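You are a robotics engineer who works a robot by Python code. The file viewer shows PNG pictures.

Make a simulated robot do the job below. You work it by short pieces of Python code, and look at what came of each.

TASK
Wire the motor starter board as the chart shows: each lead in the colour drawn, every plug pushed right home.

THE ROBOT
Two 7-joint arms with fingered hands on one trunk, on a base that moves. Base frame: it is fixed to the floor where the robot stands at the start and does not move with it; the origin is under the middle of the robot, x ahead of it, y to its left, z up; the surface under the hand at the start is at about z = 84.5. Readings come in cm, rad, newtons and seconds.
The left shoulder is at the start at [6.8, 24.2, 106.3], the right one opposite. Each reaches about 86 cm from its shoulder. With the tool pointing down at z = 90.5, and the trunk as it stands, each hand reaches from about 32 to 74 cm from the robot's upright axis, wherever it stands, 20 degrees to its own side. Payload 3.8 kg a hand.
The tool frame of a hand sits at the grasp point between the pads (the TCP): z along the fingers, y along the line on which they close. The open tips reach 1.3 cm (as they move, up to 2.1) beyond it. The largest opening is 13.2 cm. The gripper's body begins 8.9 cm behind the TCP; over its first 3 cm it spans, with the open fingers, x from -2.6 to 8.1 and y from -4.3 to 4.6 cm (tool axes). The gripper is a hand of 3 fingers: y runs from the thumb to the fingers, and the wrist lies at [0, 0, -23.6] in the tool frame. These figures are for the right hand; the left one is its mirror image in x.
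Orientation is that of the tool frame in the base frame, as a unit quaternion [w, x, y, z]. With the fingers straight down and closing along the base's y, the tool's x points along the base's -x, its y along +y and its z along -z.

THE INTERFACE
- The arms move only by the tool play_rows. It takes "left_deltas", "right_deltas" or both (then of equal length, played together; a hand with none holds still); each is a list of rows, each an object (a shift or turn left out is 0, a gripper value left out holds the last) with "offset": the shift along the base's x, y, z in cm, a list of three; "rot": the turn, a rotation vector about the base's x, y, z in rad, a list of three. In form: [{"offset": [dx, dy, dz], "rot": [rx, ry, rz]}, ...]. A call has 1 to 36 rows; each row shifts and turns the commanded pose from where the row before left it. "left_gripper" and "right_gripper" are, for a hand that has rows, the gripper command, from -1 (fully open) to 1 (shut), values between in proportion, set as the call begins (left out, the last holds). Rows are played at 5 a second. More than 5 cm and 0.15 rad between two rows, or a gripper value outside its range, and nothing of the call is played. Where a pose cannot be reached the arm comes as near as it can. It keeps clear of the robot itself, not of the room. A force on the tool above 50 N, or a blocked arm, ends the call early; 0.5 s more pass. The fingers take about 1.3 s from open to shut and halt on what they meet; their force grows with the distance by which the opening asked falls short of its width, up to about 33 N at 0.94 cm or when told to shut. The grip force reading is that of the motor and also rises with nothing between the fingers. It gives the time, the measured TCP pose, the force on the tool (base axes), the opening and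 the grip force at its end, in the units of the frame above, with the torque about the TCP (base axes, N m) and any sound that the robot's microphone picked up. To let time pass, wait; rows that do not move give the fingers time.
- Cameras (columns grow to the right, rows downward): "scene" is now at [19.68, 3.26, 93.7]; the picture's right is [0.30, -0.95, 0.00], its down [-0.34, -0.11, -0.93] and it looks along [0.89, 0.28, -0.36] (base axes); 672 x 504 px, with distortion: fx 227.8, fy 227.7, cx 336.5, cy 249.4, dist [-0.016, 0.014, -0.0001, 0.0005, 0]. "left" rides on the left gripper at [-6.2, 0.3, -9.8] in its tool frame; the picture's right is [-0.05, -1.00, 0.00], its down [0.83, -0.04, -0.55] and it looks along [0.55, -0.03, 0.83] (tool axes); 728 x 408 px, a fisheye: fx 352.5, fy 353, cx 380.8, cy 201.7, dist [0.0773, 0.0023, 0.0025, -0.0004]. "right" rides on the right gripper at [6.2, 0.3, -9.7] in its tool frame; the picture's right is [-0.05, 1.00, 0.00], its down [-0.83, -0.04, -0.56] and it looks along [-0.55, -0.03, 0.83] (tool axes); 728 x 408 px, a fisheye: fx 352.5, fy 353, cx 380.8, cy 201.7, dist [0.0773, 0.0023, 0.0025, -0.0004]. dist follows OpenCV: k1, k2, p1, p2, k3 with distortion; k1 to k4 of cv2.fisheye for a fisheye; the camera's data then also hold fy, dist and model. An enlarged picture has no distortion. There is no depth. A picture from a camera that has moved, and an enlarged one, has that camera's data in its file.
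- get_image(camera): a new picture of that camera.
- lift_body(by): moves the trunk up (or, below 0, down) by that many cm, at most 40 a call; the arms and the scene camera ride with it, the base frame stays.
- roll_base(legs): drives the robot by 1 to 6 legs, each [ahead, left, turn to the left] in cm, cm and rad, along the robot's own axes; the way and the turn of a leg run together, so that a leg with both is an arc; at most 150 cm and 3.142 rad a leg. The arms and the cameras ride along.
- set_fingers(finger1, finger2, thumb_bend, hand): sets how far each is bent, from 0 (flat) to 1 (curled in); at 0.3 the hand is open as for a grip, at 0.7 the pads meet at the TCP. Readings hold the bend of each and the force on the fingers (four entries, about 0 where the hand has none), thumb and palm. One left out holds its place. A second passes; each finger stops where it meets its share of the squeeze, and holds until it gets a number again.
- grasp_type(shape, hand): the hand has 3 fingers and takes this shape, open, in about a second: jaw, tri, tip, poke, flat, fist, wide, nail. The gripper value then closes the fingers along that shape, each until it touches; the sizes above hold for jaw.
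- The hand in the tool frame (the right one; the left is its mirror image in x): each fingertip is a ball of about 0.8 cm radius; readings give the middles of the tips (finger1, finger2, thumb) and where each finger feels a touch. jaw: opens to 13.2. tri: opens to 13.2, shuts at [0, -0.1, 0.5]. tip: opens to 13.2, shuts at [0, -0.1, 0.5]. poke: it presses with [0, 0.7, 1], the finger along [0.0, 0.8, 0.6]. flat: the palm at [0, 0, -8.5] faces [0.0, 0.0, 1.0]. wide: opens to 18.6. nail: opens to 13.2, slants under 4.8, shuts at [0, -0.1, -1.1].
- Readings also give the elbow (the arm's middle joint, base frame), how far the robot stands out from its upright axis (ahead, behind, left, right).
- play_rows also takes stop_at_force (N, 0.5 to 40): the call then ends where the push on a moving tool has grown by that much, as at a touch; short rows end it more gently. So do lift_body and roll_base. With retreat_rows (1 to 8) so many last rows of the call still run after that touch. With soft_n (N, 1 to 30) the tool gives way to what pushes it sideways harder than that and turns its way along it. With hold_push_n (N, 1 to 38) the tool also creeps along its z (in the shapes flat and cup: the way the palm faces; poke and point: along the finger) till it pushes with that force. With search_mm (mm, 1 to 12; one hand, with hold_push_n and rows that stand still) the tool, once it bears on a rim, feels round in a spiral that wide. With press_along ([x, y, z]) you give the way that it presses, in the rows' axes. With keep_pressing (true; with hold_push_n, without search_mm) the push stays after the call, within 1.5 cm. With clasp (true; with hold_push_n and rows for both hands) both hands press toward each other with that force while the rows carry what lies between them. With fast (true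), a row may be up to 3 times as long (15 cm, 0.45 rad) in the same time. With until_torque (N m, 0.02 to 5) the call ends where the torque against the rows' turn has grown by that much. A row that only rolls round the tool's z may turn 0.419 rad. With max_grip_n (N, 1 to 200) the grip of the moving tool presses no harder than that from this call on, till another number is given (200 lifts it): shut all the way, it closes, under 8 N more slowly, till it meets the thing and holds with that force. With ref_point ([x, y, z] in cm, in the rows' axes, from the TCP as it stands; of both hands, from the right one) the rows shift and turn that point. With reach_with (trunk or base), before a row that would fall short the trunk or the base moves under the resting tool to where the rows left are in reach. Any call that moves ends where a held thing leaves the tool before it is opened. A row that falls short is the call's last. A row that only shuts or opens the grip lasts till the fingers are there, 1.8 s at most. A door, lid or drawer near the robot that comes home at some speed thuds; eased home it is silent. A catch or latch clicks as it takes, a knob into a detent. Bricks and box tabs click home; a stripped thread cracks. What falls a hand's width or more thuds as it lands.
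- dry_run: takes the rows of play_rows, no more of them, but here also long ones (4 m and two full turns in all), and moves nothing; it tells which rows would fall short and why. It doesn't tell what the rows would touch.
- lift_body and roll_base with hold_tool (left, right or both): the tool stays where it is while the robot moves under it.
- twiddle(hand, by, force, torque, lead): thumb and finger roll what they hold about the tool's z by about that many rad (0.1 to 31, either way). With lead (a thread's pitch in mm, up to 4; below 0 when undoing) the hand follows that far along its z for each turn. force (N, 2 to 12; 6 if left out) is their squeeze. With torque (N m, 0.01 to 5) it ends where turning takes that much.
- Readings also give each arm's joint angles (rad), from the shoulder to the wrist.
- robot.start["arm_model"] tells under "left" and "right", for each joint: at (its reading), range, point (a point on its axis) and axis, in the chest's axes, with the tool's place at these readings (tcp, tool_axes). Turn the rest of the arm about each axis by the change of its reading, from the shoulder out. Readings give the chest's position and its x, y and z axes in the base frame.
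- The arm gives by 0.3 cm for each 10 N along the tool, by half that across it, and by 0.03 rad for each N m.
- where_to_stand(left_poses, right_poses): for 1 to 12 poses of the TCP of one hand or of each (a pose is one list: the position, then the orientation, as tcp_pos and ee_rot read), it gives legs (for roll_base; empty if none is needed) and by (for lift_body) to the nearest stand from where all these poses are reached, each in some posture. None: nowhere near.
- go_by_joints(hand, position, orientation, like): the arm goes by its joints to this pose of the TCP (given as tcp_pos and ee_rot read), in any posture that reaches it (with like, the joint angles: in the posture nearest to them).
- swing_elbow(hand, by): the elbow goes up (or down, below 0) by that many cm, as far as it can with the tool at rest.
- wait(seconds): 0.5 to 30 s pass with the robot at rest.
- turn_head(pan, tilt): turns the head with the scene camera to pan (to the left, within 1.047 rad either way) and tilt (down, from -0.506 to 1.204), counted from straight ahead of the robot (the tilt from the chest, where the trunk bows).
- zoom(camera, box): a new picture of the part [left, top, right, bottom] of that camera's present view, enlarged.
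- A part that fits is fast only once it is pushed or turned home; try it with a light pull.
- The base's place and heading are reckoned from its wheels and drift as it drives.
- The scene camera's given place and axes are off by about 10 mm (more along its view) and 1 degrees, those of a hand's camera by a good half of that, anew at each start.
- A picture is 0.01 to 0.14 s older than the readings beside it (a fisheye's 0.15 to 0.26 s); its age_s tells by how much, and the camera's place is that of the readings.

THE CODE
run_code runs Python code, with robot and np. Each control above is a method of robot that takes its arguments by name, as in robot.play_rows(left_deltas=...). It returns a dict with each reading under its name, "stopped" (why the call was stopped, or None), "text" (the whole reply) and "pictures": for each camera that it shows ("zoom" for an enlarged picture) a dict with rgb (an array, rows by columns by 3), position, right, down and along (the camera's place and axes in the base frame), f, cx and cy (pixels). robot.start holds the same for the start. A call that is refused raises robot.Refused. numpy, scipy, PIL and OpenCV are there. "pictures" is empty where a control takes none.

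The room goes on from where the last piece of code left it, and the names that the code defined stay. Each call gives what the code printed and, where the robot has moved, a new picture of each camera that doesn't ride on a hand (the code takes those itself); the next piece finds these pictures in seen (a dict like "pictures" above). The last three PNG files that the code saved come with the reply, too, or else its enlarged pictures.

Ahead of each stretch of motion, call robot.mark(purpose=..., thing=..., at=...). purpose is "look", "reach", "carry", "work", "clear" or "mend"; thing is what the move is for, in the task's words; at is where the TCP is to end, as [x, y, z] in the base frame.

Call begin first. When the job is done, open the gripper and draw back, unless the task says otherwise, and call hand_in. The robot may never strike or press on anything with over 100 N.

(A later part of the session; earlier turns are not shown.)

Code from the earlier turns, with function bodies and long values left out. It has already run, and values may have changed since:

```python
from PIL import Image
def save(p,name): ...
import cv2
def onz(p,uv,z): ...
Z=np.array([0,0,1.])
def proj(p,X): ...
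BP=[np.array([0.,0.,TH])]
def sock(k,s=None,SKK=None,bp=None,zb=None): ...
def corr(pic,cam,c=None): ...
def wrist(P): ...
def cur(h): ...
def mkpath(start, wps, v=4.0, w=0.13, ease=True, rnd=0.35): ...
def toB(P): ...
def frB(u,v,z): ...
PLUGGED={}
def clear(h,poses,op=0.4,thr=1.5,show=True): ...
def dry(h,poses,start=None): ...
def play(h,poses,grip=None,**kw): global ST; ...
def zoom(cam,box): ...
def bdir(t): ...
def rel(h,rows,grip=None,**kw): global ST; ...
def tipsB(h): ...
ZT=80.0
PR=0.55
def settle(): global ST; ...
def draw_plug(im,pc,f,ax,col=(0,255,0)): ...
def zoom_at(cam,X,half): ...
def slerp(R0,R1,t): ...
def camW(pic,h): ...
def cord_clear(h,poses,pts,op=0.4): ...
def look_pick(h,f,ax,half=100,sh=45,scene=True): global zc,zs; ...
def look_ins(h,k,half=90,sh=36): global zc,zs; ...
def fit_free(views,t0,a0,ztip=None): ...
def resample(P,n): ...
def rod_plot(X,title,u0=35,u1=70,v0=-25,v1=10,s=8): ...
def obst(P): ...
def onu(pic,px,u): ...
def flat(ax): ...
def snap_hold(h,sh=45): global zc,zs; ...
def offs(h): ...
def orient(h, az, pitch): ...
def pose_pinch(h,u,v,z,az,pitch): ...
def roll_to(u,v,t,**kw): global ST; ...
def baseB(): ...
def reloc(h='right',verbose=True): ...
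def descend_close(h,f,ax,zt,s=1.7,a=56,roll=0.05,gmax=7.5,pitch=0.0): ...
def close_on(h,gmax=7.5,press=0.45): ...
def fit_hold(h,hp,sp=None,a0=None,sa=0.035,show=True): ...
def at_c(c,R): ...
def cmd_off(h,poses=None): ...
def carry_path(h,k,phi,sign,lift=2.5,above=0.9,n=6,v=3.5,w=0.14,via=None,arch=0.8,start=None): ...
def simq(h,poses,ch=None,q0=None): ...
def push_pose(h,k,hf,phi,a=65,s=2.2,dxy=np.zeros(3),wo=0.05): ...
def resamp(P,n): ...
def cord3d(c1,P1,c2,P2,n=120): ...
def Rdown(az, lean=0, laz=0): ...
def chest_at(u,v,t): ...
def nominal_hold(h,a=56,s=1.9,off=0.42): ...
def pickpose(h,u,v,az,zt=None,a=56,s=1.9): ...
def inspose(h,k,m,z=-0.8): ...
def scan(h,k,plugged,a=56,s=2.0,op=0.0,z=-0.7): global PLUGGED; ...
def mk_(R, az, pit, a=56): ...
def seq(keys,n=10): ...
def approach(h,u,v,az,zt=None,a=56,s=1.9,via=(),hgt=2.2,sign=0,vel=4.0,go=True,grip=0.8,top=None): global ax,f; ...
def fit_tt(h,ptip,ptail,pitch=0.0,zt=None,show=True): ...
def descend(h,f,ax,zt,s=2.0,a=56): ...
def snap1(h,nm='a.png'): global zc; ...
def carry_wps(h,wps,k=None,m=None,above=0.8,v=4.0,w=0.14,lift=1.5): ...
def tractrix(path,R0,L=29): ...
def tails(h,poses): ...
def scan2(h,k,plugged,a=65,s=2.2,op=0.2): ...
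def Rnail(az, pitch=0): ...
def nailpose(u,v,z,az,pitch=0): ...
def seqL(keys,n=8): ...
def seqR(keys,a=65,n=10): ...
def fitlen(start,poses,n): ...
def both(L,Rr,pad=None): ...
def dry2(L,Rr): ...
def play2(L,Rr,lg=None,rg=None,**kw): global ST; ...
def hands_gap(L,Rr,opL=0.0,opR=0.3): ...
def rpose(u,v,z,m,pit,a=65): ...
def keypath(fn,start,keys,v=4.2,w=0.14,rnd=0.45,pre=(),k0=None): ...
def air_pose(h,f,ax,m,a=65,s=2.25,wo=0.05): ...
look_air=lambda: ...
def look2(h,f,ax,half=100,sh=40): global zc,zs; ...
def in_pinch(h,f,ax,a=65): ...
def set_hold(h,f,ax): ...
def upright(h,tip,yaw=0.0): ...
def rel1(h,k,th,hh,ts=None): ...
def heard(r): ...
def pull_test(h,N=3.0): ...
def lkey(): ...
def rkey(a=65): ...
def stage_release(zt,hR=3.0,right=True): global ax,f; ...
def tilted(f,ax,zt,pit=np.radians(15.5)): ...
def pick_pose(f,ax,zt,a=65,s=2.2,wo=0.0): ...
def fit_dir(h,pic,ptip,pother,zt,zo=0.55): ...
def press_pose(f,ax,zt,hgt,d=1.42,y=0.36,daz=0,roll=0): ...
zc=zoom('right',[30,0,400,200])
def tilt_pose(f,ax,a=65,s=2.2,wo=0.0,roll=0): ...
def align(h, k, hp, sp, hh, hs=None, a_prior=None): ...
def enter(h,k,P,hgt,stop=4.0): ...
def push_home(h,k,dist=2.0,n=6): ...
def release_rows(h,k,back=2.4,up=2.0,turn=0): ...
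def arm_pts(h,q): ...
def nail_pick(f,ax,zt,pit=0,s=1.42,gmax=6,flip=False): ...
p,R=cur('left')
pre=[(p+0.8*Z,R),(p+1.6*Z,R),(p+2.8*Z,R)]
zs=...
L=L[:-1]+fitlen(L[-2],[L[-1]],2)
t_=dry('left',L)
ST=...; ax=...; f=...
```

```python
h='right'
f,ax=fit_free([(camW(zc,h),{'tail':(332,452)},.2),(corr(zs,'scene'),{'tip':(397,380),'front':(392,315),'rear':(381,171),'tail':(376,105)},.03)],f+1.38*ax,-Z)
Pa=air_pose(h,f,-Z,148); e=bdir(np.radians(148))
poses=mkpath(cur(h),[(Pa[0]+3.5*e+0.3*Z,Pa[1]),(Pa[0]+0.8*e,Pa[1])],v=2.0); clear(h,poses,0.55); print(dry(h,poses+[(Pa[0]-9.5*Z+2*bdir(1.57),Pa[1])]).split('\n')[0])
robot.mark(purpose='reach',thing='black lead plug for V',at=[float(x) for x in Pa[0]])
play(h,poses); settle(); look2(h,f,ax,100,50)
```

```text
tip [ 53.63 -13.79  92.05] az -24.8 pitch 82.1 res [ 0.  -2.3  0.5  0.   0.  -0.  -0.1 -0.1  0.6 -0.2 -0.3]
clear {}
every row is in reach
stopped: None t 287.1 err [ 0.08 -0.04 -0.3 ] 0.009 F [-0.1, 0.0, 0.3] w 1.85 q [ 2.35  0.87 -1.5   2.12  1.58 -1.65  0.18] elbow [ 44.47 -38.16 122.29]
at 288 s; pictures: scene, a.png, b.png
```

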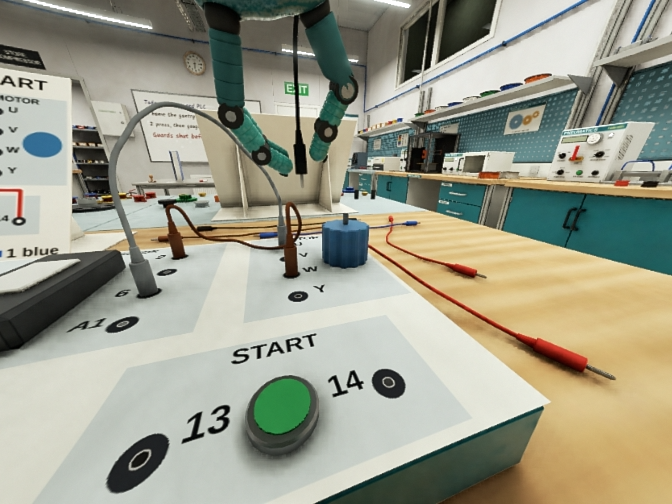

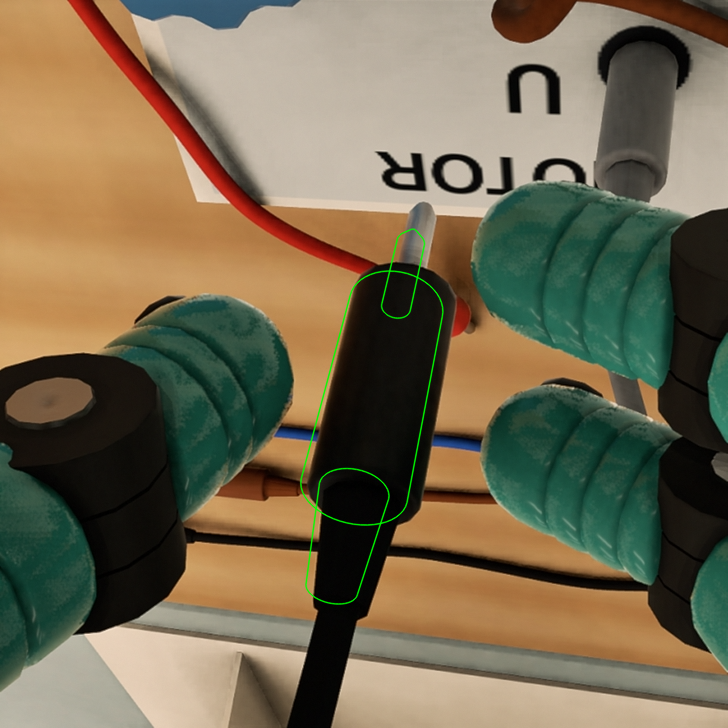

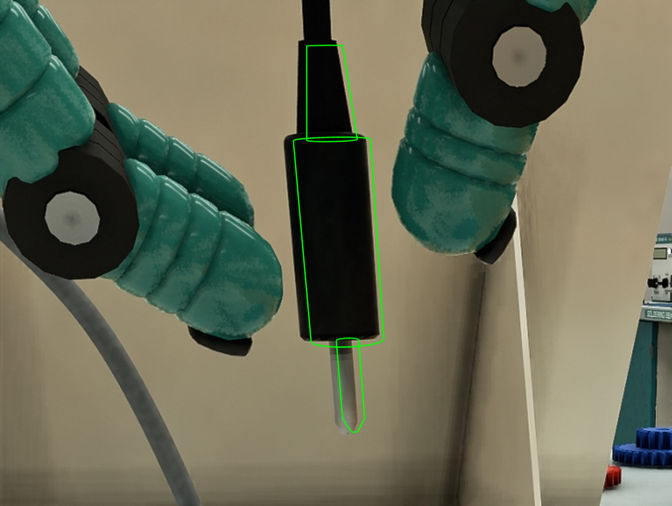

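```python
def air_grab(h,f,ax,m,a=65,s=2.25,yo=0.3,wo=0.0,gmax=26):
    Pa=air_pose(h,f,ax,m,a,s,wo); Pa=(Pa[0]-yo*Pa[1][:,1],Pa[1]); p,R=cur(h); print('shift',Pa[0]-p)
    play(h,[(p+0.7*(Pa[0]-p),slerp(R,Pa[1],.7)),Pa]); in_pinch(h,f,ax,a)
    rel(h,[np.zeros(3)],grip=1.0,max_grip_n=gmax); settle(); T=np.array(ST[h+'_fingertips']); print(T.tolist(),'span',round(np.linalg.norm(T[1]-T[2]),2),ST[h+'_finger forces'])
f,ax=fit_free([(camW(zc,h),{'tip':(424,203),'rear':(364,500),'tail':(340,606)},.03),(corr(zs,'scene'),{'tip':(347,433),'front':(340,339),'rear':(324,136),'tail':(318,42)},.04)],f+1.38*ax,ax); in_pinch(h,f,ax)
air_grab(h,f,ax,148); look2(h,f,ax,100,50)
```

```text
tip [ 53.11 -13.59  92.06] az -117.1 pitch 88.0 res [ 0.   0.   0.  -0.6 -0.1  0.1  0.1 -0.   0.3 -0.1 -0.   0.  -0.2 -0.4  0.1]
front in pinch (p,n,w) [ 1.93 -0.02 -0.29] axis [ 1.   -0.03 -0.01]
shift [ 0.34 -0.29  0.39]
stopped: None t 288.2 err [-0.02  0.    0.2 ] 0.008 F [-0.6, -0.7, -0.5] w 1.85 q [ 2.36  0.86 -1.5   2.09  1.6  -1.67  0.16] elbow [ 44.93 -37.87 122.08]
front in pinch (p,n,w) [2.51 0.27 0.12] axis [ 1. -0.  0.]
stopped: None t 289.3 posB [ 52.42 -13.63  96.12] F [-0.5, 0.0, 0.0] w 0.22 ff 26.2 fF [0.1, 6.8, 0.0, 0.0, 7.0, 0.0]
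[[1.18, -0.08, 0.11], [-1.19, 1.18, 0.54], [-0.01, -0.55, 0.15]] span 2.13 [0.1, 16.5, 0.1, 0.0, 22.6, 0.0]
at 290 s; pictures: scene, a.png, b.png
```

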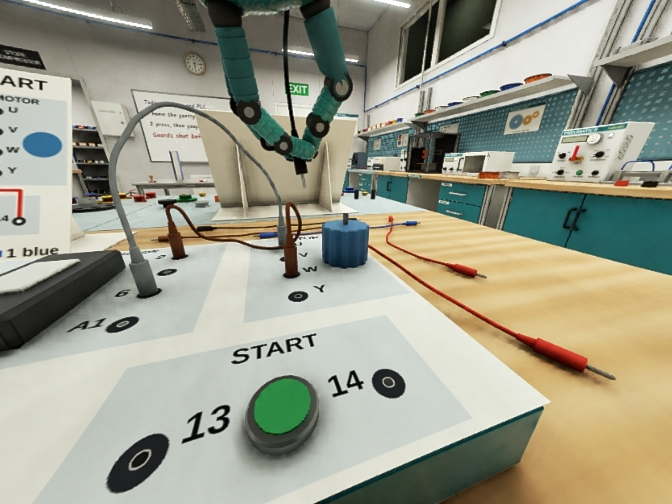

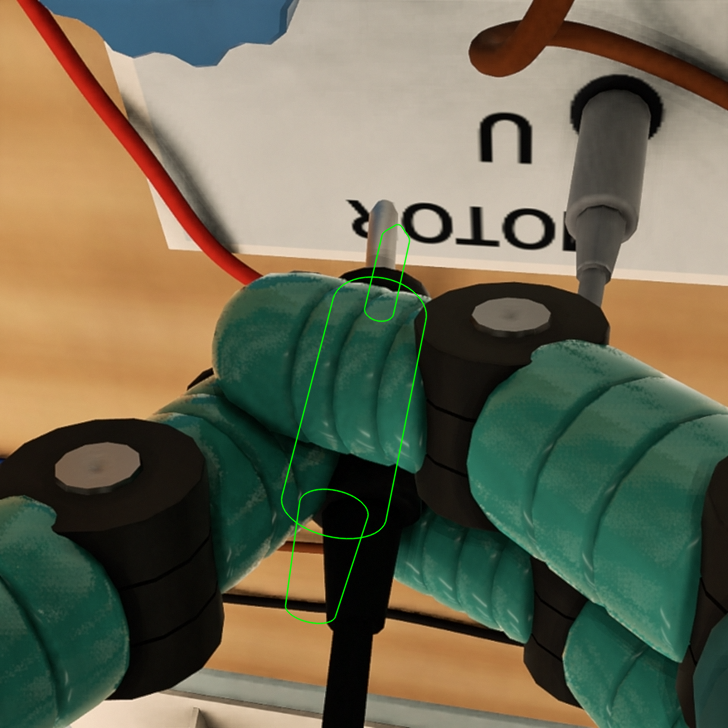

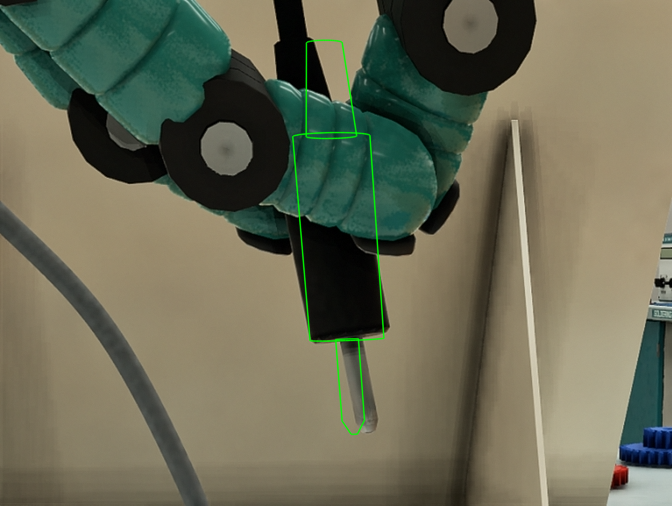

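```python
f,ax=fit_free([(camW(zc,h),{'tip':(383,201),'rear':(368,508),'tail':(357,622)},.03),(corr(zs,'scene'),{'tip':(371,432),'front':(350,335),'tail':(293,42)},.04)],f+1.38*ax,ax); set_hold(h,f,ax)
for yaw in (-25,-15,-5,5,15):
    Pu=upright(h,sock('V')+0.7*Z,np.radians(yaw)); print(yaw,toB(wrist(Pu))[0],end=' '); clear(h,[Pu,(Pu[0]-2.1*Z,Pu[1])],-0.3); print('   ',dry(h,[Pu,(Pu[0]-3.5*Z,Pu[1])]).split('\n')[0][:100])
```

```text
tip [ 52.63 -13.73  92.14] az -129.5 pitch 79.2 res [ 0.  -0.6 -0.2 -1.5  0.8  0.1 -0.9 -1.  -0.4 -0.3  0.4 -1.2  0.2]
front in pinch (p,n,w) [2.44 0.09 0.4 ] axis [ 0.99 -0.15  0.03]
tips dist,s [(1.77, 1.88), (0.92, 2.49), (1.24, 2.43)] tool ax [0.46 0.08 0.88]
-25 [ 43.72  -4.47 109.93] clear {'board': (0.72, 'f1', 1), 'motor': (0.93, 'thumb', 1), 'plugW': (0.71, 'thumb', 1)}
    every row is in reach
-15 [ 42.64  -6.18 109.93] clear {'board': (0.72, 'f1', 1), 'motor': (0.48, 'thumb', 1), 'plugW': (1.24, 'thumb', 1)}
    every row is in reach
-5 [ 41.87  -8.06 109.93] clear {'board': (0.72, 'f1', 1), 'motor': (0.12, 'thumb', 1), 'plugW': (1.25, 'f1', 1)}
    every row is in reach
5 [ 41.45 -10.05 109.93] clear {'board': (0.72, 'f1', 1), 'motor': (-0.12, 'thumb', 1), 'plugW': (0.88, 'f1', 1)}
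    every row is in reach
15 [ 41.37 -12.08 109.93] clear {'board': (0.72, 'f1', 1), 'motor': (-0.19, 'thumb', 1), 'plugW': (0.36, 'f1', 1)}
    every row is in reach
at 290 s; pictures: scene
```

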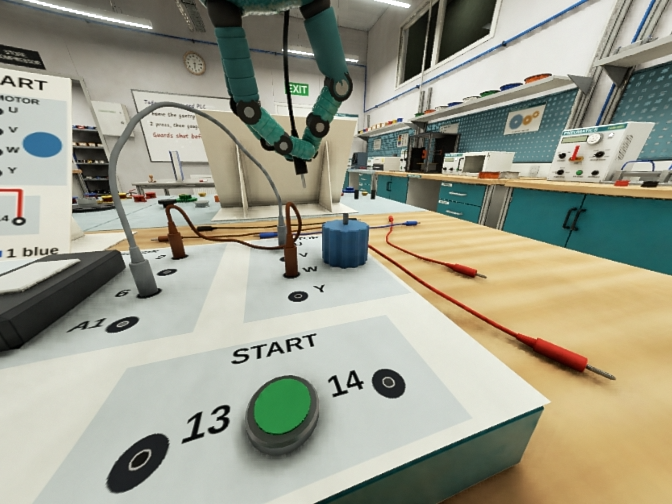

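```python
Pu=upright(h,sock('V')+0.7*Z,np.radians(-20)); e=bdir(np.radians(110))
Rr=mkpath(cur(h),[(Pu[0]+6.2*Z+1.0*e,slerp(cur(h)[1],Pu[1],0.8)),(Pu[0]+2.5*Z+0.8*e,Pu[1]),Pu],v=1.6,w=0.1)
p,R=cur('left'); L=mkpath((p,R),[(p-4*Z+2*bdir(0)+1*bdir(1.57),R),(p-11.5*Z+5*bdir(0),R)],v=1.8); L,Rr=both(L,Rr); print(len(L)); hands_gap(L,Rr); clear(h,Rr,-0.3)
if dry2(L,Rr):
    robot.mark(purpose='carry',thing='black lead plug to socket V',at=[float(x) for x in Pu[0]])
    play2(L,Rr); settle(); look_ins(h,'V',90,45); print(ST['right_fingertips'])
```

```text
9
hands gap (7.7, 'f2', 'wrist', 2)
clear {}
every row is in reach
stopped: None t 292.1
  left err [ 0.09  0.   -0.02] w 0.72 fF [2.0, 1.9, 0.0, 0.1, 3.9, 0.0] q [ 2.66  0.66 -1.44  1.74 -1.92  1.61  0.1 ]
  right err [-0.1   0.05  0.02] w 0.16 fF [0.1, 9.6, 0.1, 0.0, 12.1, 0.0] q [ 2.29  0.72 -1.61  2.1   1.45 -1.62  0.7 ]
tip px [362.03 352.11] tail px [335.56 809.53] socket px [362.39 308.54]
tip px [342.48 308.64] tail px [314.06 -57.1 ] socket px [350.46 352.23]
[[1.19, 0.08, 0.19], [-1.27, 1.41, 0.65], [-0.01, -0.55, 0.15]]
at 293 s; pictures: scene, a.png, b.png
```

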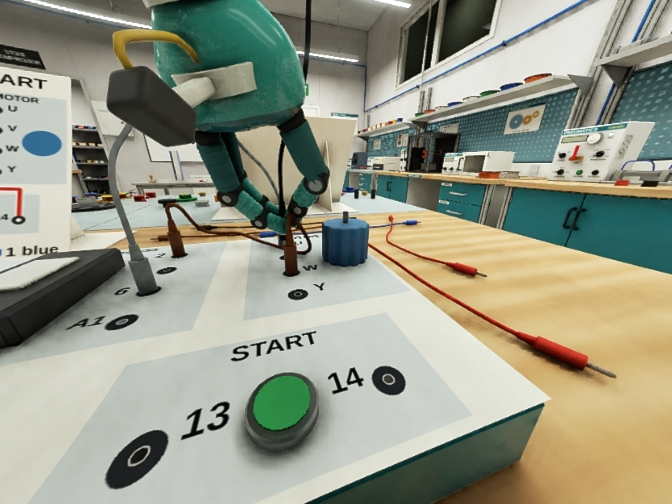

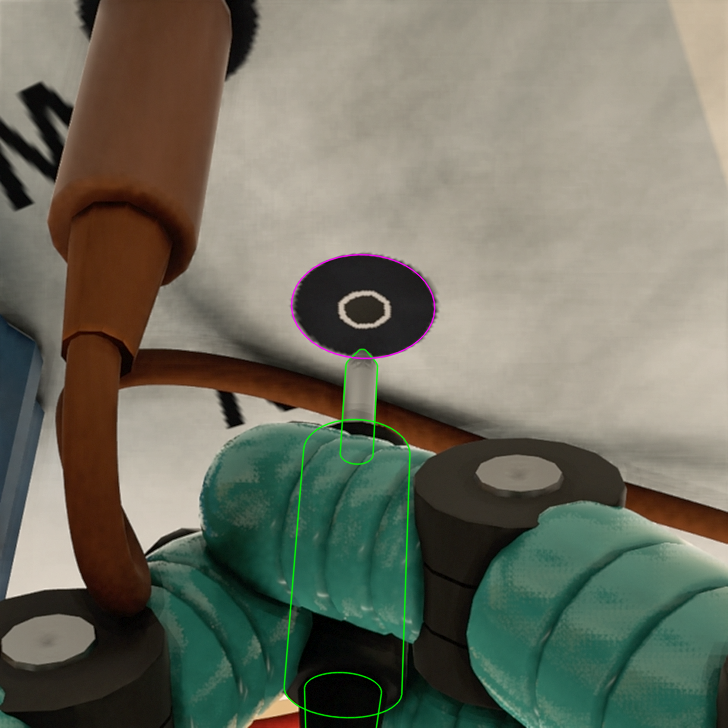

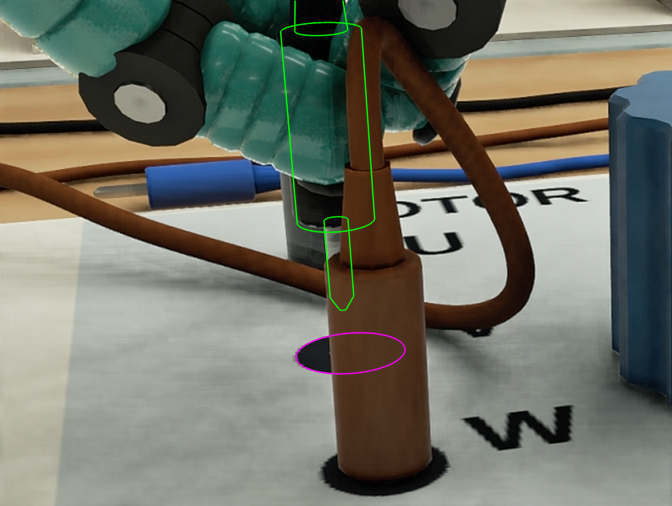

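```python
P,hg=align(h,'V',{'tip':(362,353)},{'front':(337,221)},(364,310))
robot.mark(purpose='work',thing='black lead plug into socket V',at=[float(x) for x in P[0]-1.38*Z])
dep=enter(h,'V',P,hg); look_ins(h,'V',90,45)
```

```text
hole-tip [ 0.09 -0.06 -0.73] axis [ 0. -0. -1.] tilt 0.2 res [-0. -0. -0. -0.]
stopped: stopped in row 8 (right hand): the force on the tool changed by as much as was asked; the commanded pose now lies on the row's line, as far along as the tool got t 294.6 err [ 0.   -0.02  0.66] 0.006 F [0.3, -0.1, -0.6] w 0.12 q [ 2.26  0.72 -1.62  2.11  1.41 -1.61  0.71] elbow [ 47.27 -34.37 117.92]
depth 0.54 [0.1, 12.9, 0.1, 0.0, 18.6, 0.1]
tip px [374.28 356.77] tail px [347.44 811.86] socket px [370.51 392.82]
tip px [344.95 305.68] tail px [320.26 -46.64] socket px [342.89 273.58]
at 295 s; pictures: scene, a.png, b.png
```

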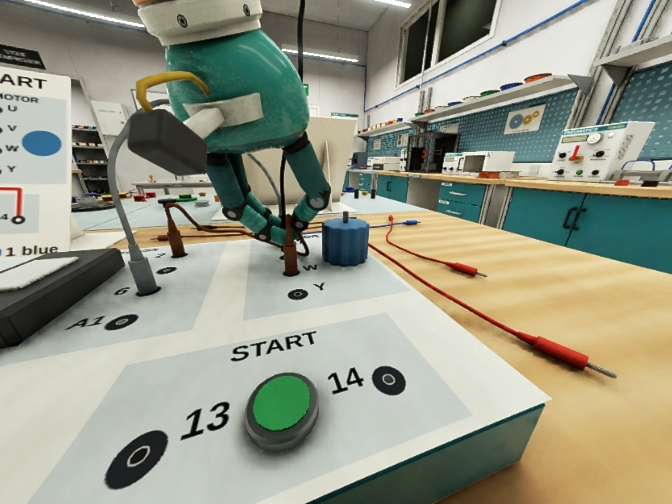

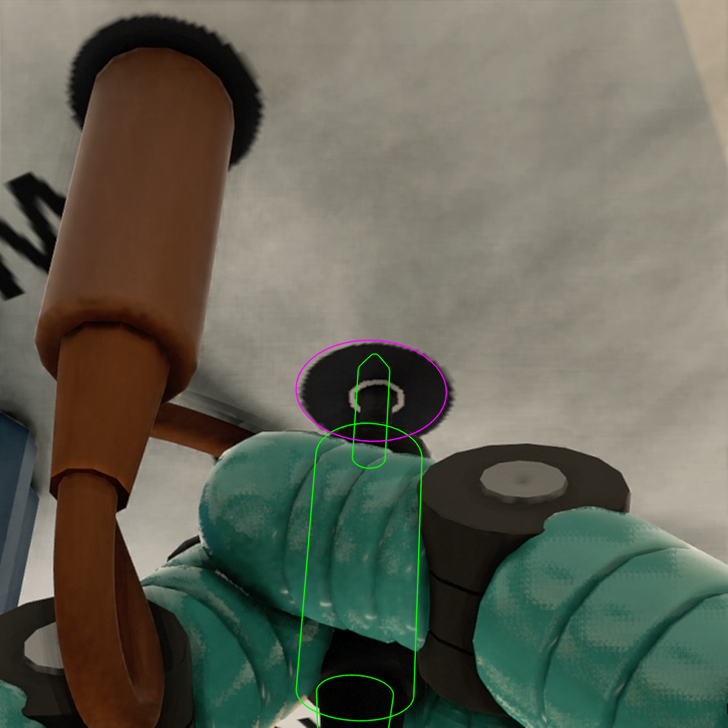

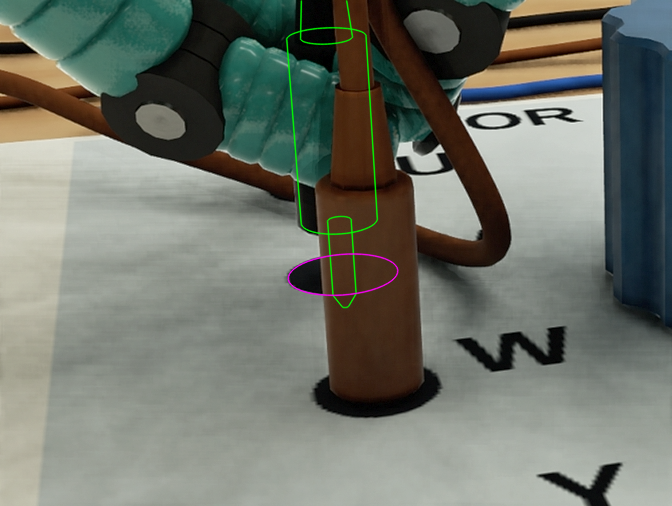

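```python
ok=push_home(h,'V',2.1)
if ok: pull_test(h)
look_ins(h,'V',90,45)
```

```text
stopped: stopped in row 6 (right hand): the force on the tool changed by as much as was asked; the commanded pose now lies on the row's line, as far along as the tool got t 296.6 posB [ 52.24 -11.8   86.78] F [-1.0, -2.0, 4.4] w 0.04 ff 32.0 fF [0.0, 18.9, 0.1, 0.0, 33.0, 0.1]
['heard: snap'] down 1.09 [[1.27, -0.16, 0.1], [-1.27, 1.41, 0.65], [0.03, -0.34, 0.14]] [1.61 2.2  2.17]
stopped: None t 297.1 posB [ 52.19 -11.81  86.83] F [1.7, 0.2, 0.5] w 0.02 ff 31.7 fF [0.0, 19.6, 0.1, 0.0, 30.6, 0.0]
stopped: stopped in row 5 (right hand): the force on the tool changed by as much as was asked; the commanded pose now lies on the row's line, as far along as the tool got t 298.6 posB [ 52.42 -11.99  87.11] F [0.1, -1.0, 0.2] w 0.01 ff 32.1 fF [0.1, 18.7, 0.0, 0.0, 30.9, 0.1]
[] rose 0.33
tip px [374.29 348.56] tail px [347.41 804.38] socket px [383.39 422.22]
tip px [342.98 303.29] tail px [319.49 -37.01] socket px [320.06 233.29]
at 299 s; pictures: scene, a.png, b.png
```

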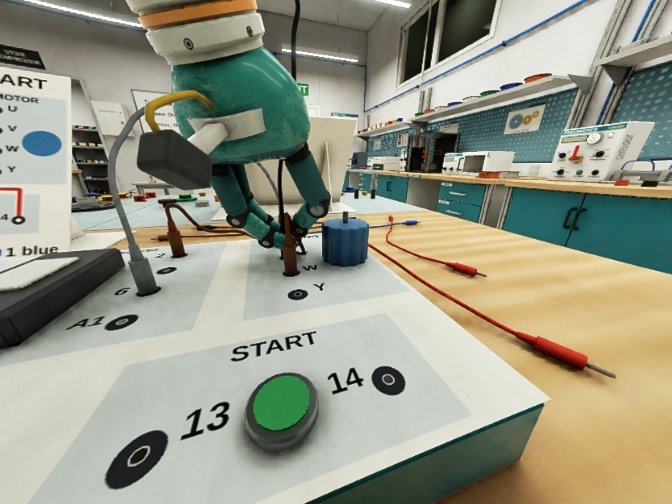

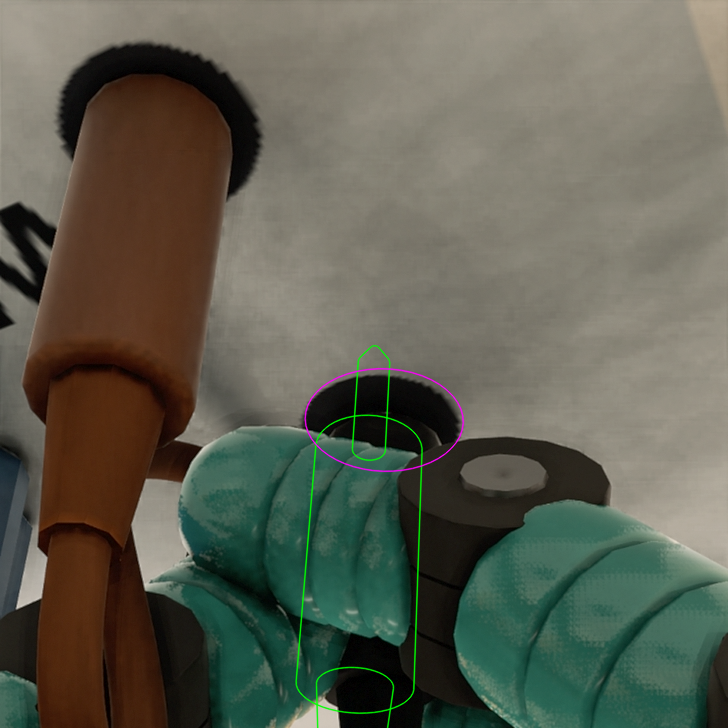

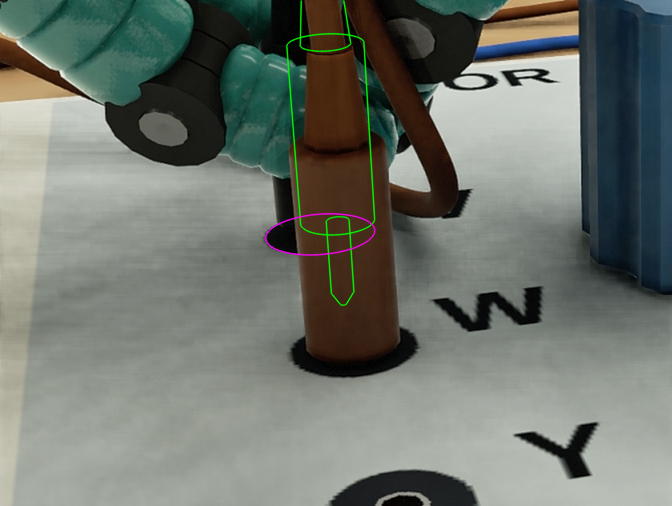

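```python
PLUGGED['V']='black'
pre=release_rows(h,'V',back=2.0,up=2.6); print(rkey(),lkey())
Rr=keypath(rpose,None,[(50,-8.5,97,130,88),(48,-9,104,125,80),(52,-16,107,105,60)],pre=pre,v=3.5)
L=keypath(nailpose,None,[(66,-11,112,15,42),(70,-3,98,50,10),(69.5,3.5,87,72,-18),(69,5,82.3,75,-22)],pre=[cur('left')]*5,v=3.0)
print(len(L),len(Rr)); L,Rr=both(L,Rr,pad='right'); clear('left',L,0,thr=2.5); clear('right',Rr,0.3); hands_gap(L,Rr); dry2(L,Rr)
```

```text
plug in tool [-0.24  0.71  0.18]
[ 53.06 -12.32  87.   127.52  91.38] [ 61.66 -12.98 117.3    0.6   57.89]
21 13
clear {'table': (0.13, 'f1', 20), 'chart': (1.01, 'cam', 20)}
clear {'board': (0.79, 'f1', 0), 'motor': (0.37, 'thumb', 0), 'plugW': (0.33, 'thumb', 2), 'plugU': (1.45, 'f2', 0), 'plugV': (0.18, 'f2', 0)}
hands gap (-1.3, 'wrist', 'wrist', 9)
right hand would fall short: row 7, 9, 10 (row 7: the arm would meet the other arm; short by 2.0 cm and 0.035 rad; the last pose is in reach with the trunk moved by 10.0 cm; with reach_with the robot looks for a place fr
at 299 s; pictures: scene
```

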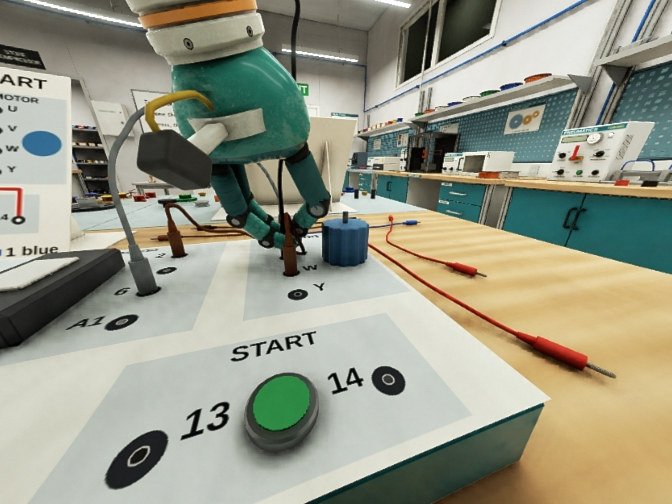

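```python
L=keypath(nailpose,None,[(66,-9,113,20,35),(70,-2,99,55,5),(69.5,3.5,87,72,-18),(69,5,82.3,75,-22)],pre=[cur('left')]*2,v=3.0)
Rr=keypath(rpose,None,[(50.5,-9,94,130,88),(48.5,-9.5,101,125,80),(52,-18,104,108,62)],pre=pre,v=1.9,w=0.08)
print(len(L),len(Rr)); L,Rr=both(L,Rr,pad='right'); clear('right',Rr,0.3); hands_gap(L,Rr); ok=dry2(L,Rr)
```

```text
19 17
clear {'board': (0.79, 'f1', 0), 'motor': (0.37, 'thumb', 0), 'plugW': (0.33, 'thumb', 2), 'plugU': (1.45, 'f2', 0), 'plugV': (0.18, 'f2', 0)}
hands gap (8.2, 'wrist', 'wrist', 8)
every row is in reach
at 299 s; pictures: scene
```

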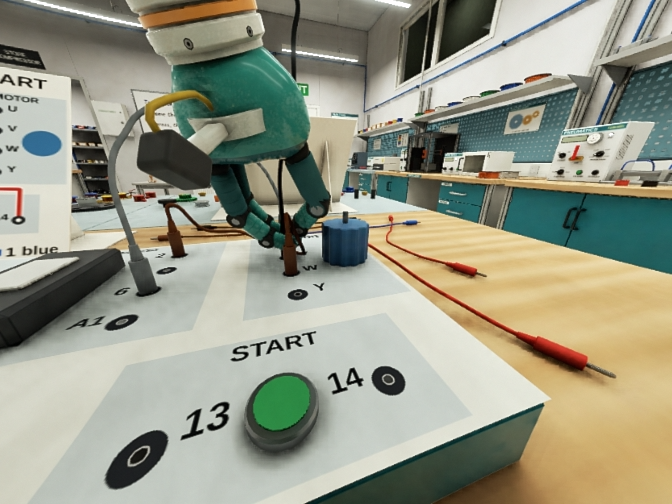

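```python
robot.mark(purpose='carry',thing='black lead, second plug',at=[float(x) for x in L[-1][0]])
play2(L,Rr,rg=0.77); settle(); print(tipsB('left')[:,2]-ZT,ST['left_mean force'])
def full(cam,nm):
    P_=robot.get_image(camera=cam)['pictures'][cam]; s=2 if cam=='scene' else 1.6; Image.fromarray(cv2.resize(P_['rgb'],None,fx=s,fy=s,interpolation=cv2.INTER_CUBIC)).save(nm); return P_
R_=full('right','a.png'); L_=full('left','b.png'); zs=zoom_at('scene',frB(56,-3,89),120); save(zs,'c.png')
```

```text
stopped: None t 302.8
  left err [-0.31 -0.21  0.34] w 0.71 fF [2.4, 2.0, 0.0, 0.0, 4.6, 0.0] q [ 1.77  0.9  -1.25  1.22 -1.26  1.34  0.41]
  right err [-0.48  0.05 -0.15] w 1.54 fF [0.1, 0.0, 0.0, 0.0, 0.0, 0.0] q [ 2.27  1.14 -1.23  1.88  2.03 -1.71  0.46]
[2.63 3.58 3.18] [-0.11, 0.23, -0.32]
at 303 s; pictures: scene, a.png, b.png, c.png
```

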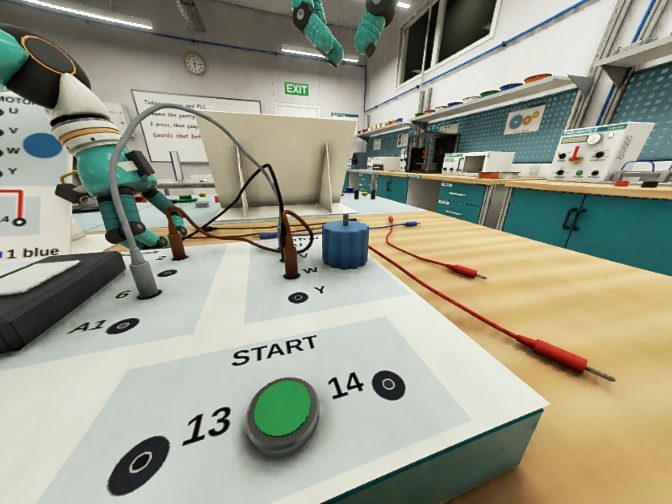

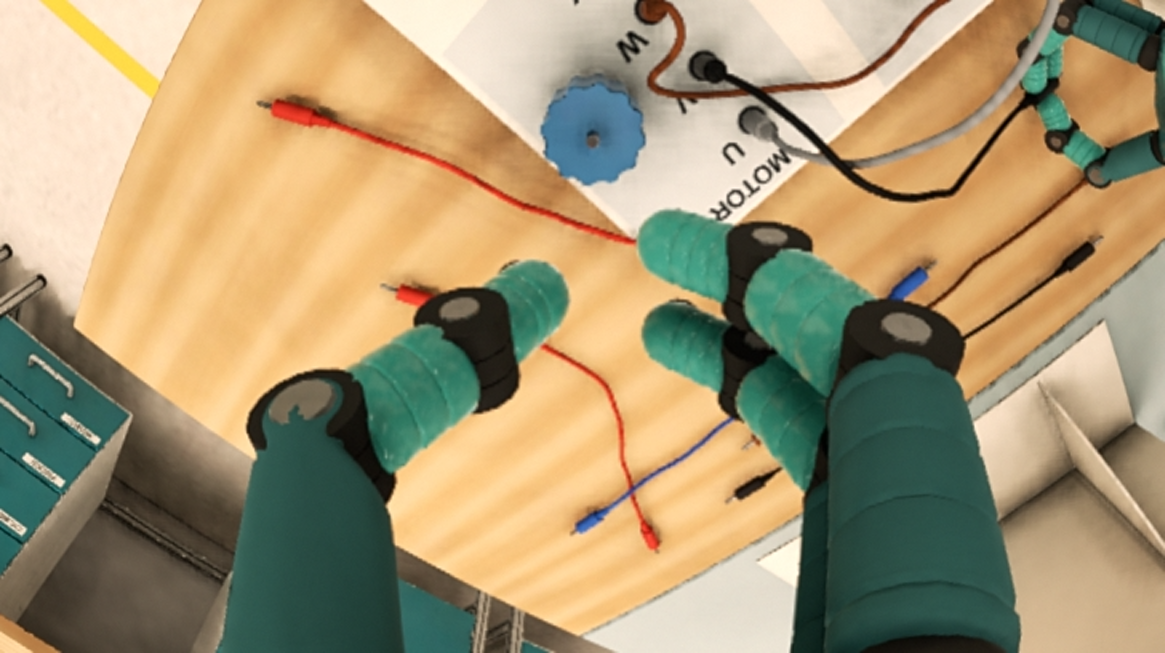

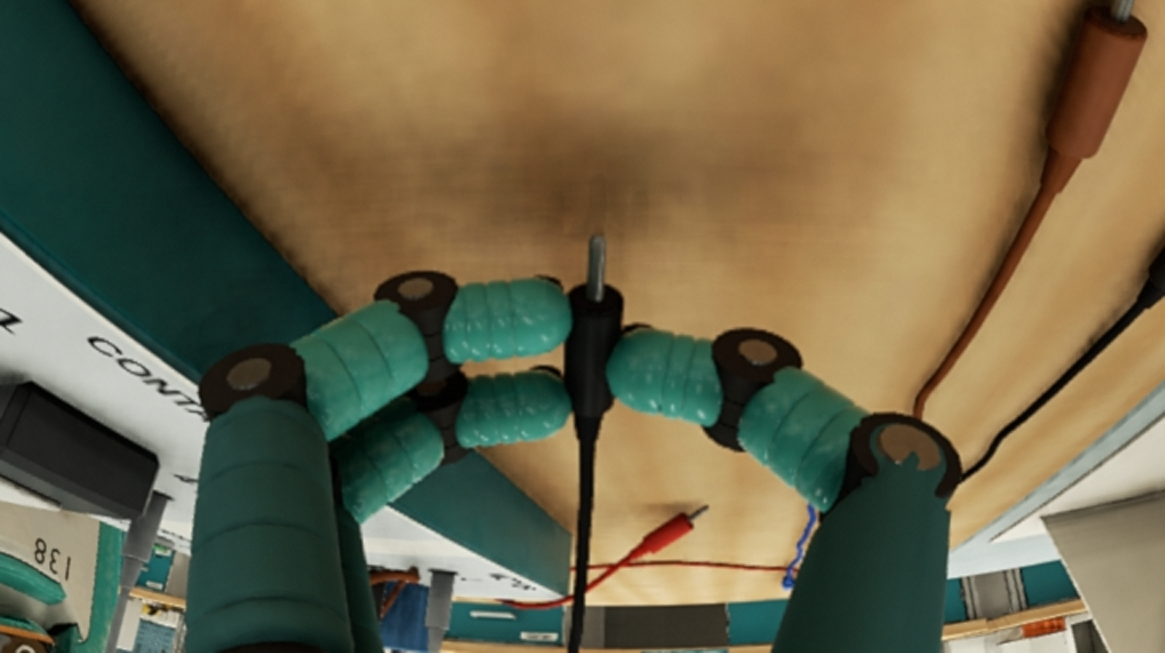

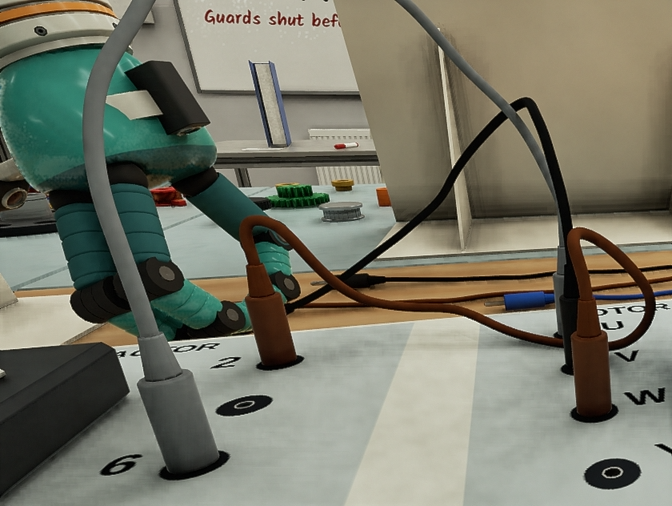

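```python
def left_plug(pic=None,ptip=None):
    p,R=cur('left'); ax=-R[:,0]; f=p+R@np.array([0,-0.08,-0.95])+1.42*ax; return f,ax
f,ax=left_plug(); t=f+1.38*ax; dz=t[2]-ZT-0.2; print(toB(t),dz,tipsB('left')[:,2]-ZT)
r=rel('left',[-0.55*dz*Z,-0.3*dz*Z,-0.15*dz*Z],stop_at_force=2.5)
f,ax=left_plug(); p,R=cur('left'); up=-R[:,2]
r=rel('left',[np.zeros(3),0.8*up,1.6*up,2.0*up],grip=0.72); settle(); look_pick('left',f,ax,100,scene=False); zl=zc
zr=zoom_at('right',frB(62,-3,87),110); save(zr,'b.png'); zs=zoom_at('scene',frB(62,-3,87),90); save(zs,'c.png')
```

```text
[[69.36  7.51 81.88]] 1.6769353666521625 [2.63 3.58 3.18]
stopped: None t 304.4 posB [68.74  4.65 80.26] F [-1.1, -0.6, 0.0] w 0.71 ff 6.2 fF [2.9, 2.0, 0.1, 0.0, 4.9, 0.1]
stopped: None t 306.5 posB [69.03  6.19 84.26] F [0.1, 0.4, 0.5] w 1.8 ff 0.1 fF [0.1, 0.0, 0.0, 0.0, 0.1, 0.0]
hand px tip,rear,tail [387.47 189.69 375.32 495.83 372.42 568.72]
at 307 s; pictures: scene, a.png, b.png, c.png
```

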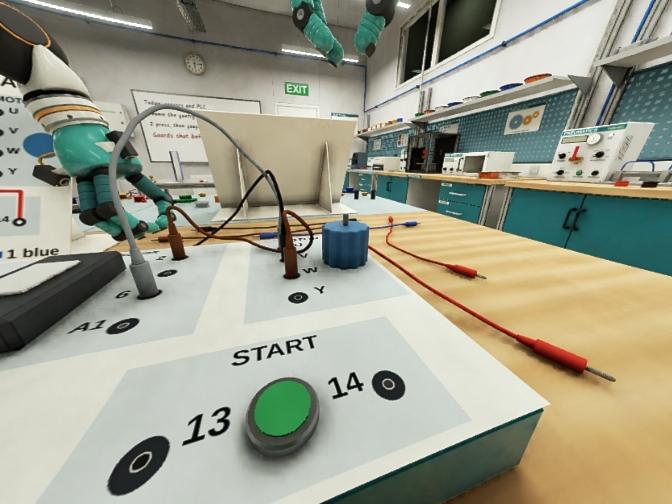

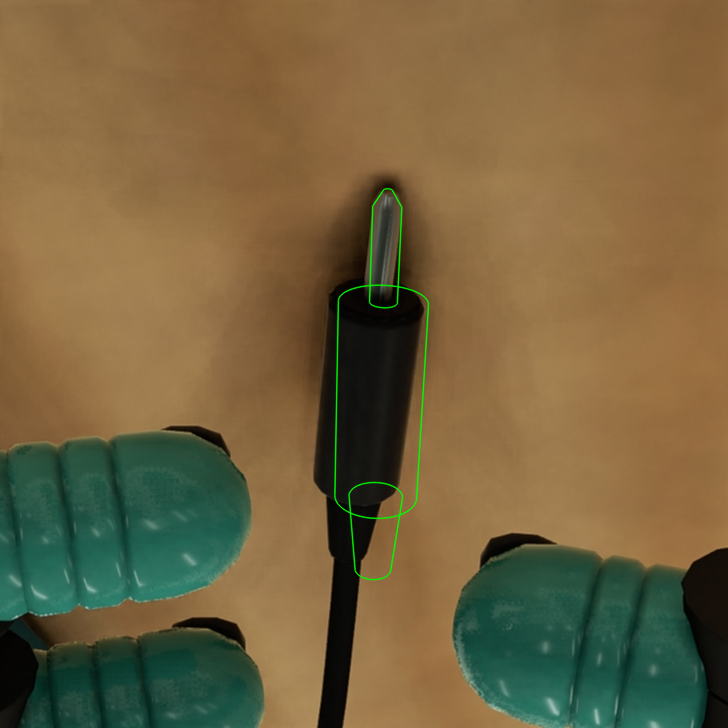

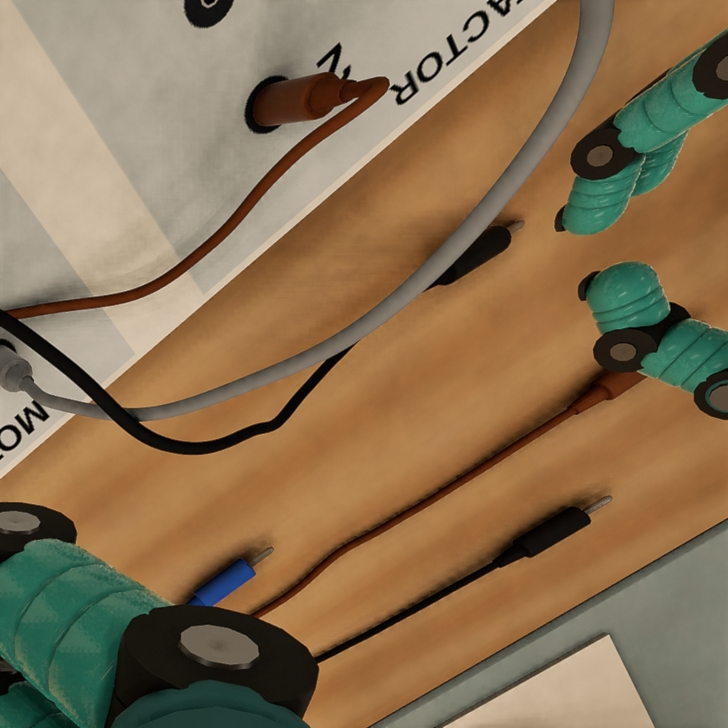

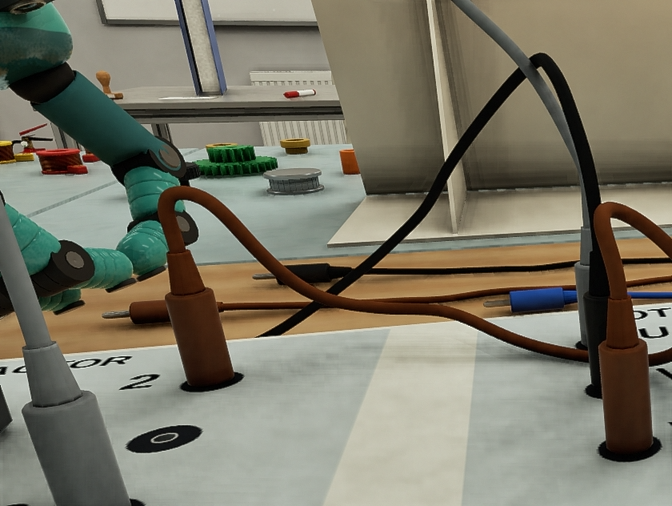

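```python
def fit_pitch(h,pic,ptip,ptail,zt,show='a.png'):
    pc=camW(pic,h); best=[]
    for pit in np.arange(0,50,0.5):
        pr=np.radians(pit); zt_=zt+max(PR*np.cos(pr)-1.38*np.sin(pr),0.16)
        a=onz(pc,[ptip],zt_)[0]; b=onz(pc,[ptail],zt_+5.36*np.sin(pr))[0]; best.append((np.linalg.norm(a-b)-5.40,pit,a,b))
    print([(b[1],round(b[0],2)) for b in best[::8]]); e,pit,a,b=min(best,key=lambda x:abs(x[0])); ax=(a-b)/np.linalg.norm(a-b); f=a-1.38*ax
    print('pitch',pit,'tip',toB(a)[0],'az',round(np.degrees(np.arctan2(ax[1],ax[0])-BP[-1][2]),1)); Image.fromarray(draw_plug(pic['rgb'].copy(),pc,f,ax)).save(show); return f,ax
f,ax=fit_pitch('left',zl,(388,188),(348,552),ZT)
Xk=cord3d(camW(zr,'right'),[(425,290),(350,350),(305,395),(272,428),(195,448),(135,420),(70,360),(5,318)],corr(zs,'scene'),[(262,336),(330,295),(390,245),(430,200),(480,120),(535,62),(570,110),(590,200)]); print(np.round(toB(Xk),1).tolist()); print(proj(camW(zr,'right'),[f+1.38*ax,f-3.98*ax]))
```

```text
[(np.float64(0.0), np.float64(1.93)), (np.float64(4.0), np.float64(1.44)), (np.float64(8.0), np.float64(0.98)), (np.float64(12.0), np.float64(0.56)), (np.float64(16.0), np.float64(0.17)), (np.float64(20.0), np.float64(-0.23)), (np.float64(24.0), np.float64(-0.57)), (np.float64(28.0), np.float64(-0.84)), (np.float64(32.0), np.float64(-1.04)), (np.float64(36.0), np.float64(-1.15)), (np.float64(40.0), np.float64(-1.2)), (np.float64(44.0), np.float64(-1.18)), (np.float64(48.0), np.float64(-1.11))]
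pitch 17.5 tip [69.61  7.56 80.16] az 71.0
[[67.8, 1.9, 82.5], [67.9, 1.6, 82.3], [67.6, 0.4, 82.9], [67.2, -0.6, 83.6], [66.8, -1.7, 84.3], [66.4, -2.6, 85.0], [66.1, -3.6, 85.8], [65.7, -4.5, 86.6], [65.2, -5.4, 87.5], [64.7, -6.2, 88.4], [64.0, -6.9, 89.4], [63.2, -7.5, 90.3], [62.3, -8.2, 91.3], [61.5, -8.8, 92.1], [60.4, -9.4, 92.9], [59.3, -9.9, 93.4], [58.4, -10.2, 93.6], [57.6, -10.3, 93.6], [56.8, -10.4, 93.6], [56.0, -10.5, 93.5], [55.2, -10.6, 93.4], [54.5, -10.7, 93.2], [54.0, -10.9, 92.6], [53.8, -11.1, 91.9], [54.0, -11.1, 91.2], [54.2, -11.1, 90.4]]
[[522.71 219.81]
 [418.4  284.41]]
at 307 s; pictures: a.png
```

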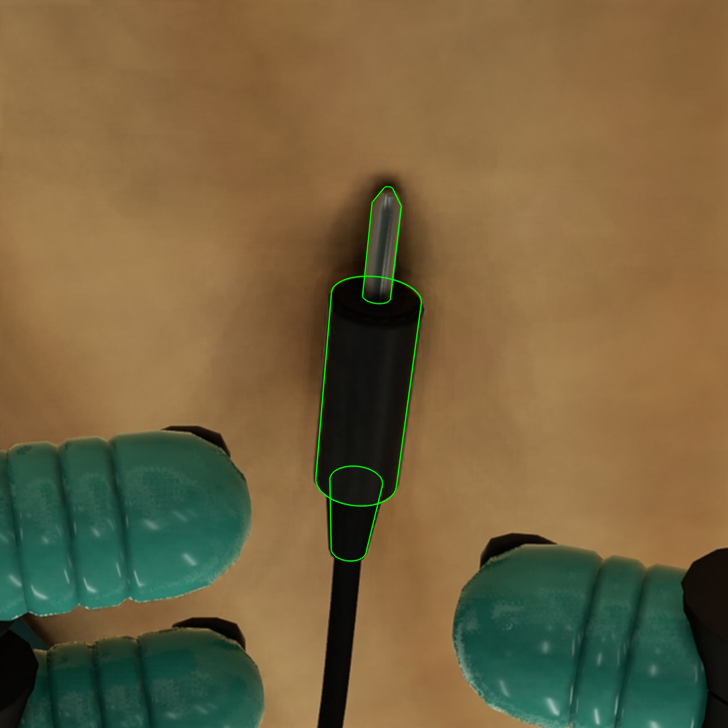

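```python
for a,roll in ((60,5),(56,5),(56,12),(52,8)):
    Pk=tilt_pose(f,ax,a,2.2,0.0,roll); print(a,roll,toB(wrist(Pk))[0],end=' '); cord_clear('right',[Pk],Xk[2:],0.3); clear('right',[Pk],0.3)
Pk=tilt_pose(f,ax,57,2.2,0.0,8)
Rr=mkpath(cur('right'),[(frB(62,-10,103),slerp(cur('right')[1],Pk[1],.5)),(Pk[0]+12*Z+1.5*bdir(0)-2*flat(ax),Pk[1]),(Pk[0]+6*Z,Pk[1]),(Pk[0]+2.5*Z,Pk[1])],v=3.6)
L=keypath(nailpose,cur('left'),[(67.5,10,90,78,-10),(61,20,101,80,0)],v=4.0); L,Rr=both(L,Rr,pad='left'); clear('left',L,0,thr=3); clear('right',Rr,0.3); hands_gap(L,Rr); cord_clear('right',Rr,Xk[2:],0.3); dry2(L,Rr)
```

```text
60 5 [ 64.07 -10.98  99.22] cord [(0.2, 'wrist')]
clear {'table': (0.47, 'thumb', 0), 'board': (0.51, 'thumb', 0)}
56 5 [ 64.61  -9.79 100.28] cord [(1.1, 'palm')]
clear {'table': (0.49, 'f2', 0), 'board': (0.58, 'thumb', 0)}
56 12 [ 66.17 -10.4  100.08] cord [(1.0, 'palm')]
clear {'table': (0.29, 'f2', 0), 'board': (0.83, 'thumb', 0)}
52 8 [ 65.9   -8.82 101.18] cord [(1.8, 'palm')]
clear {'table': (0.39, 'f2', 0), 'board': (0.78, 'thumb', 0)}
clear {'chart': (1.18, 'cam', 0)}
clear {}
hands gap (13.7, 'thumb', 'cam', 10)
cord [(10.6, 'f1'), (9.6, 'f1'), (9.0, 'thumb'), (8.0, 'thumb'), (7.3, 'thumb'), (6.9, 'thumb'), (6.9, 'thumb'), (7.0, 'thumb'), (7.8, 'thumb'), (7.1, 'palm'), (5.1, 'palm'), (3.4, 'palm'), (2.5, 'palm')]
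every row is in reach
at 307 s; pictures: scene
```

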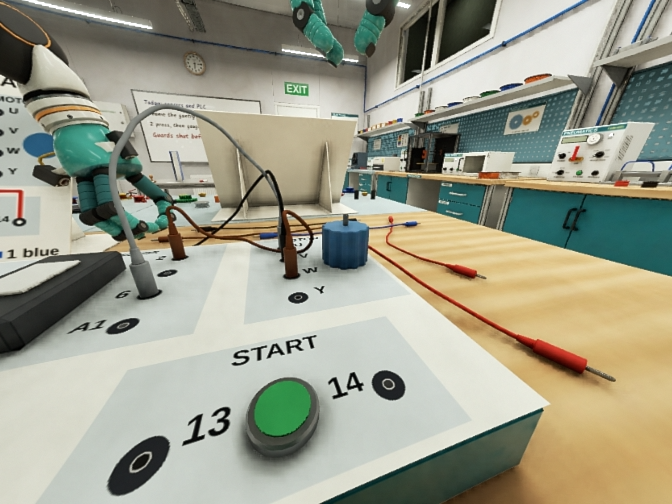

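```python
robot.mark(purpose='reach',thing='black lead plug for socket 4',at=[float(x) for x in Pk[0]])
play2(L,Rr); settle(); look_pick('right',f,ax,100,scene=False)
zl=zoom_at('left',f-1.2*ax,45); Image.fromarray(draw_plug(zl['rgb'].copy(),camW(zl,'left'),f,ax)).save('b.png')
```

```text
stopped: None t 310.2
  left err [0.23 0.18 0.04] w 1.8 fF [0.0, 0.1, 0.1, 0.0, 0.0, 0.0] q [ 2.11  1.34 -1.24  1.63 -1.3   1.78  0.66]
  right err [ 0.22 -0.02  0.02] w 1.54 fF [0.0, 0.1, 0.1, 0.0, 0.0, 0.0] q [ 1.87  0.65 -1.32  1.31  1.78 -0.83  0.83]
hand px tip,rear,tail [408.79 227.95 325.87 496.   298.07 585.87]
at 311 s; pictures: scene, a.png, b.png
```

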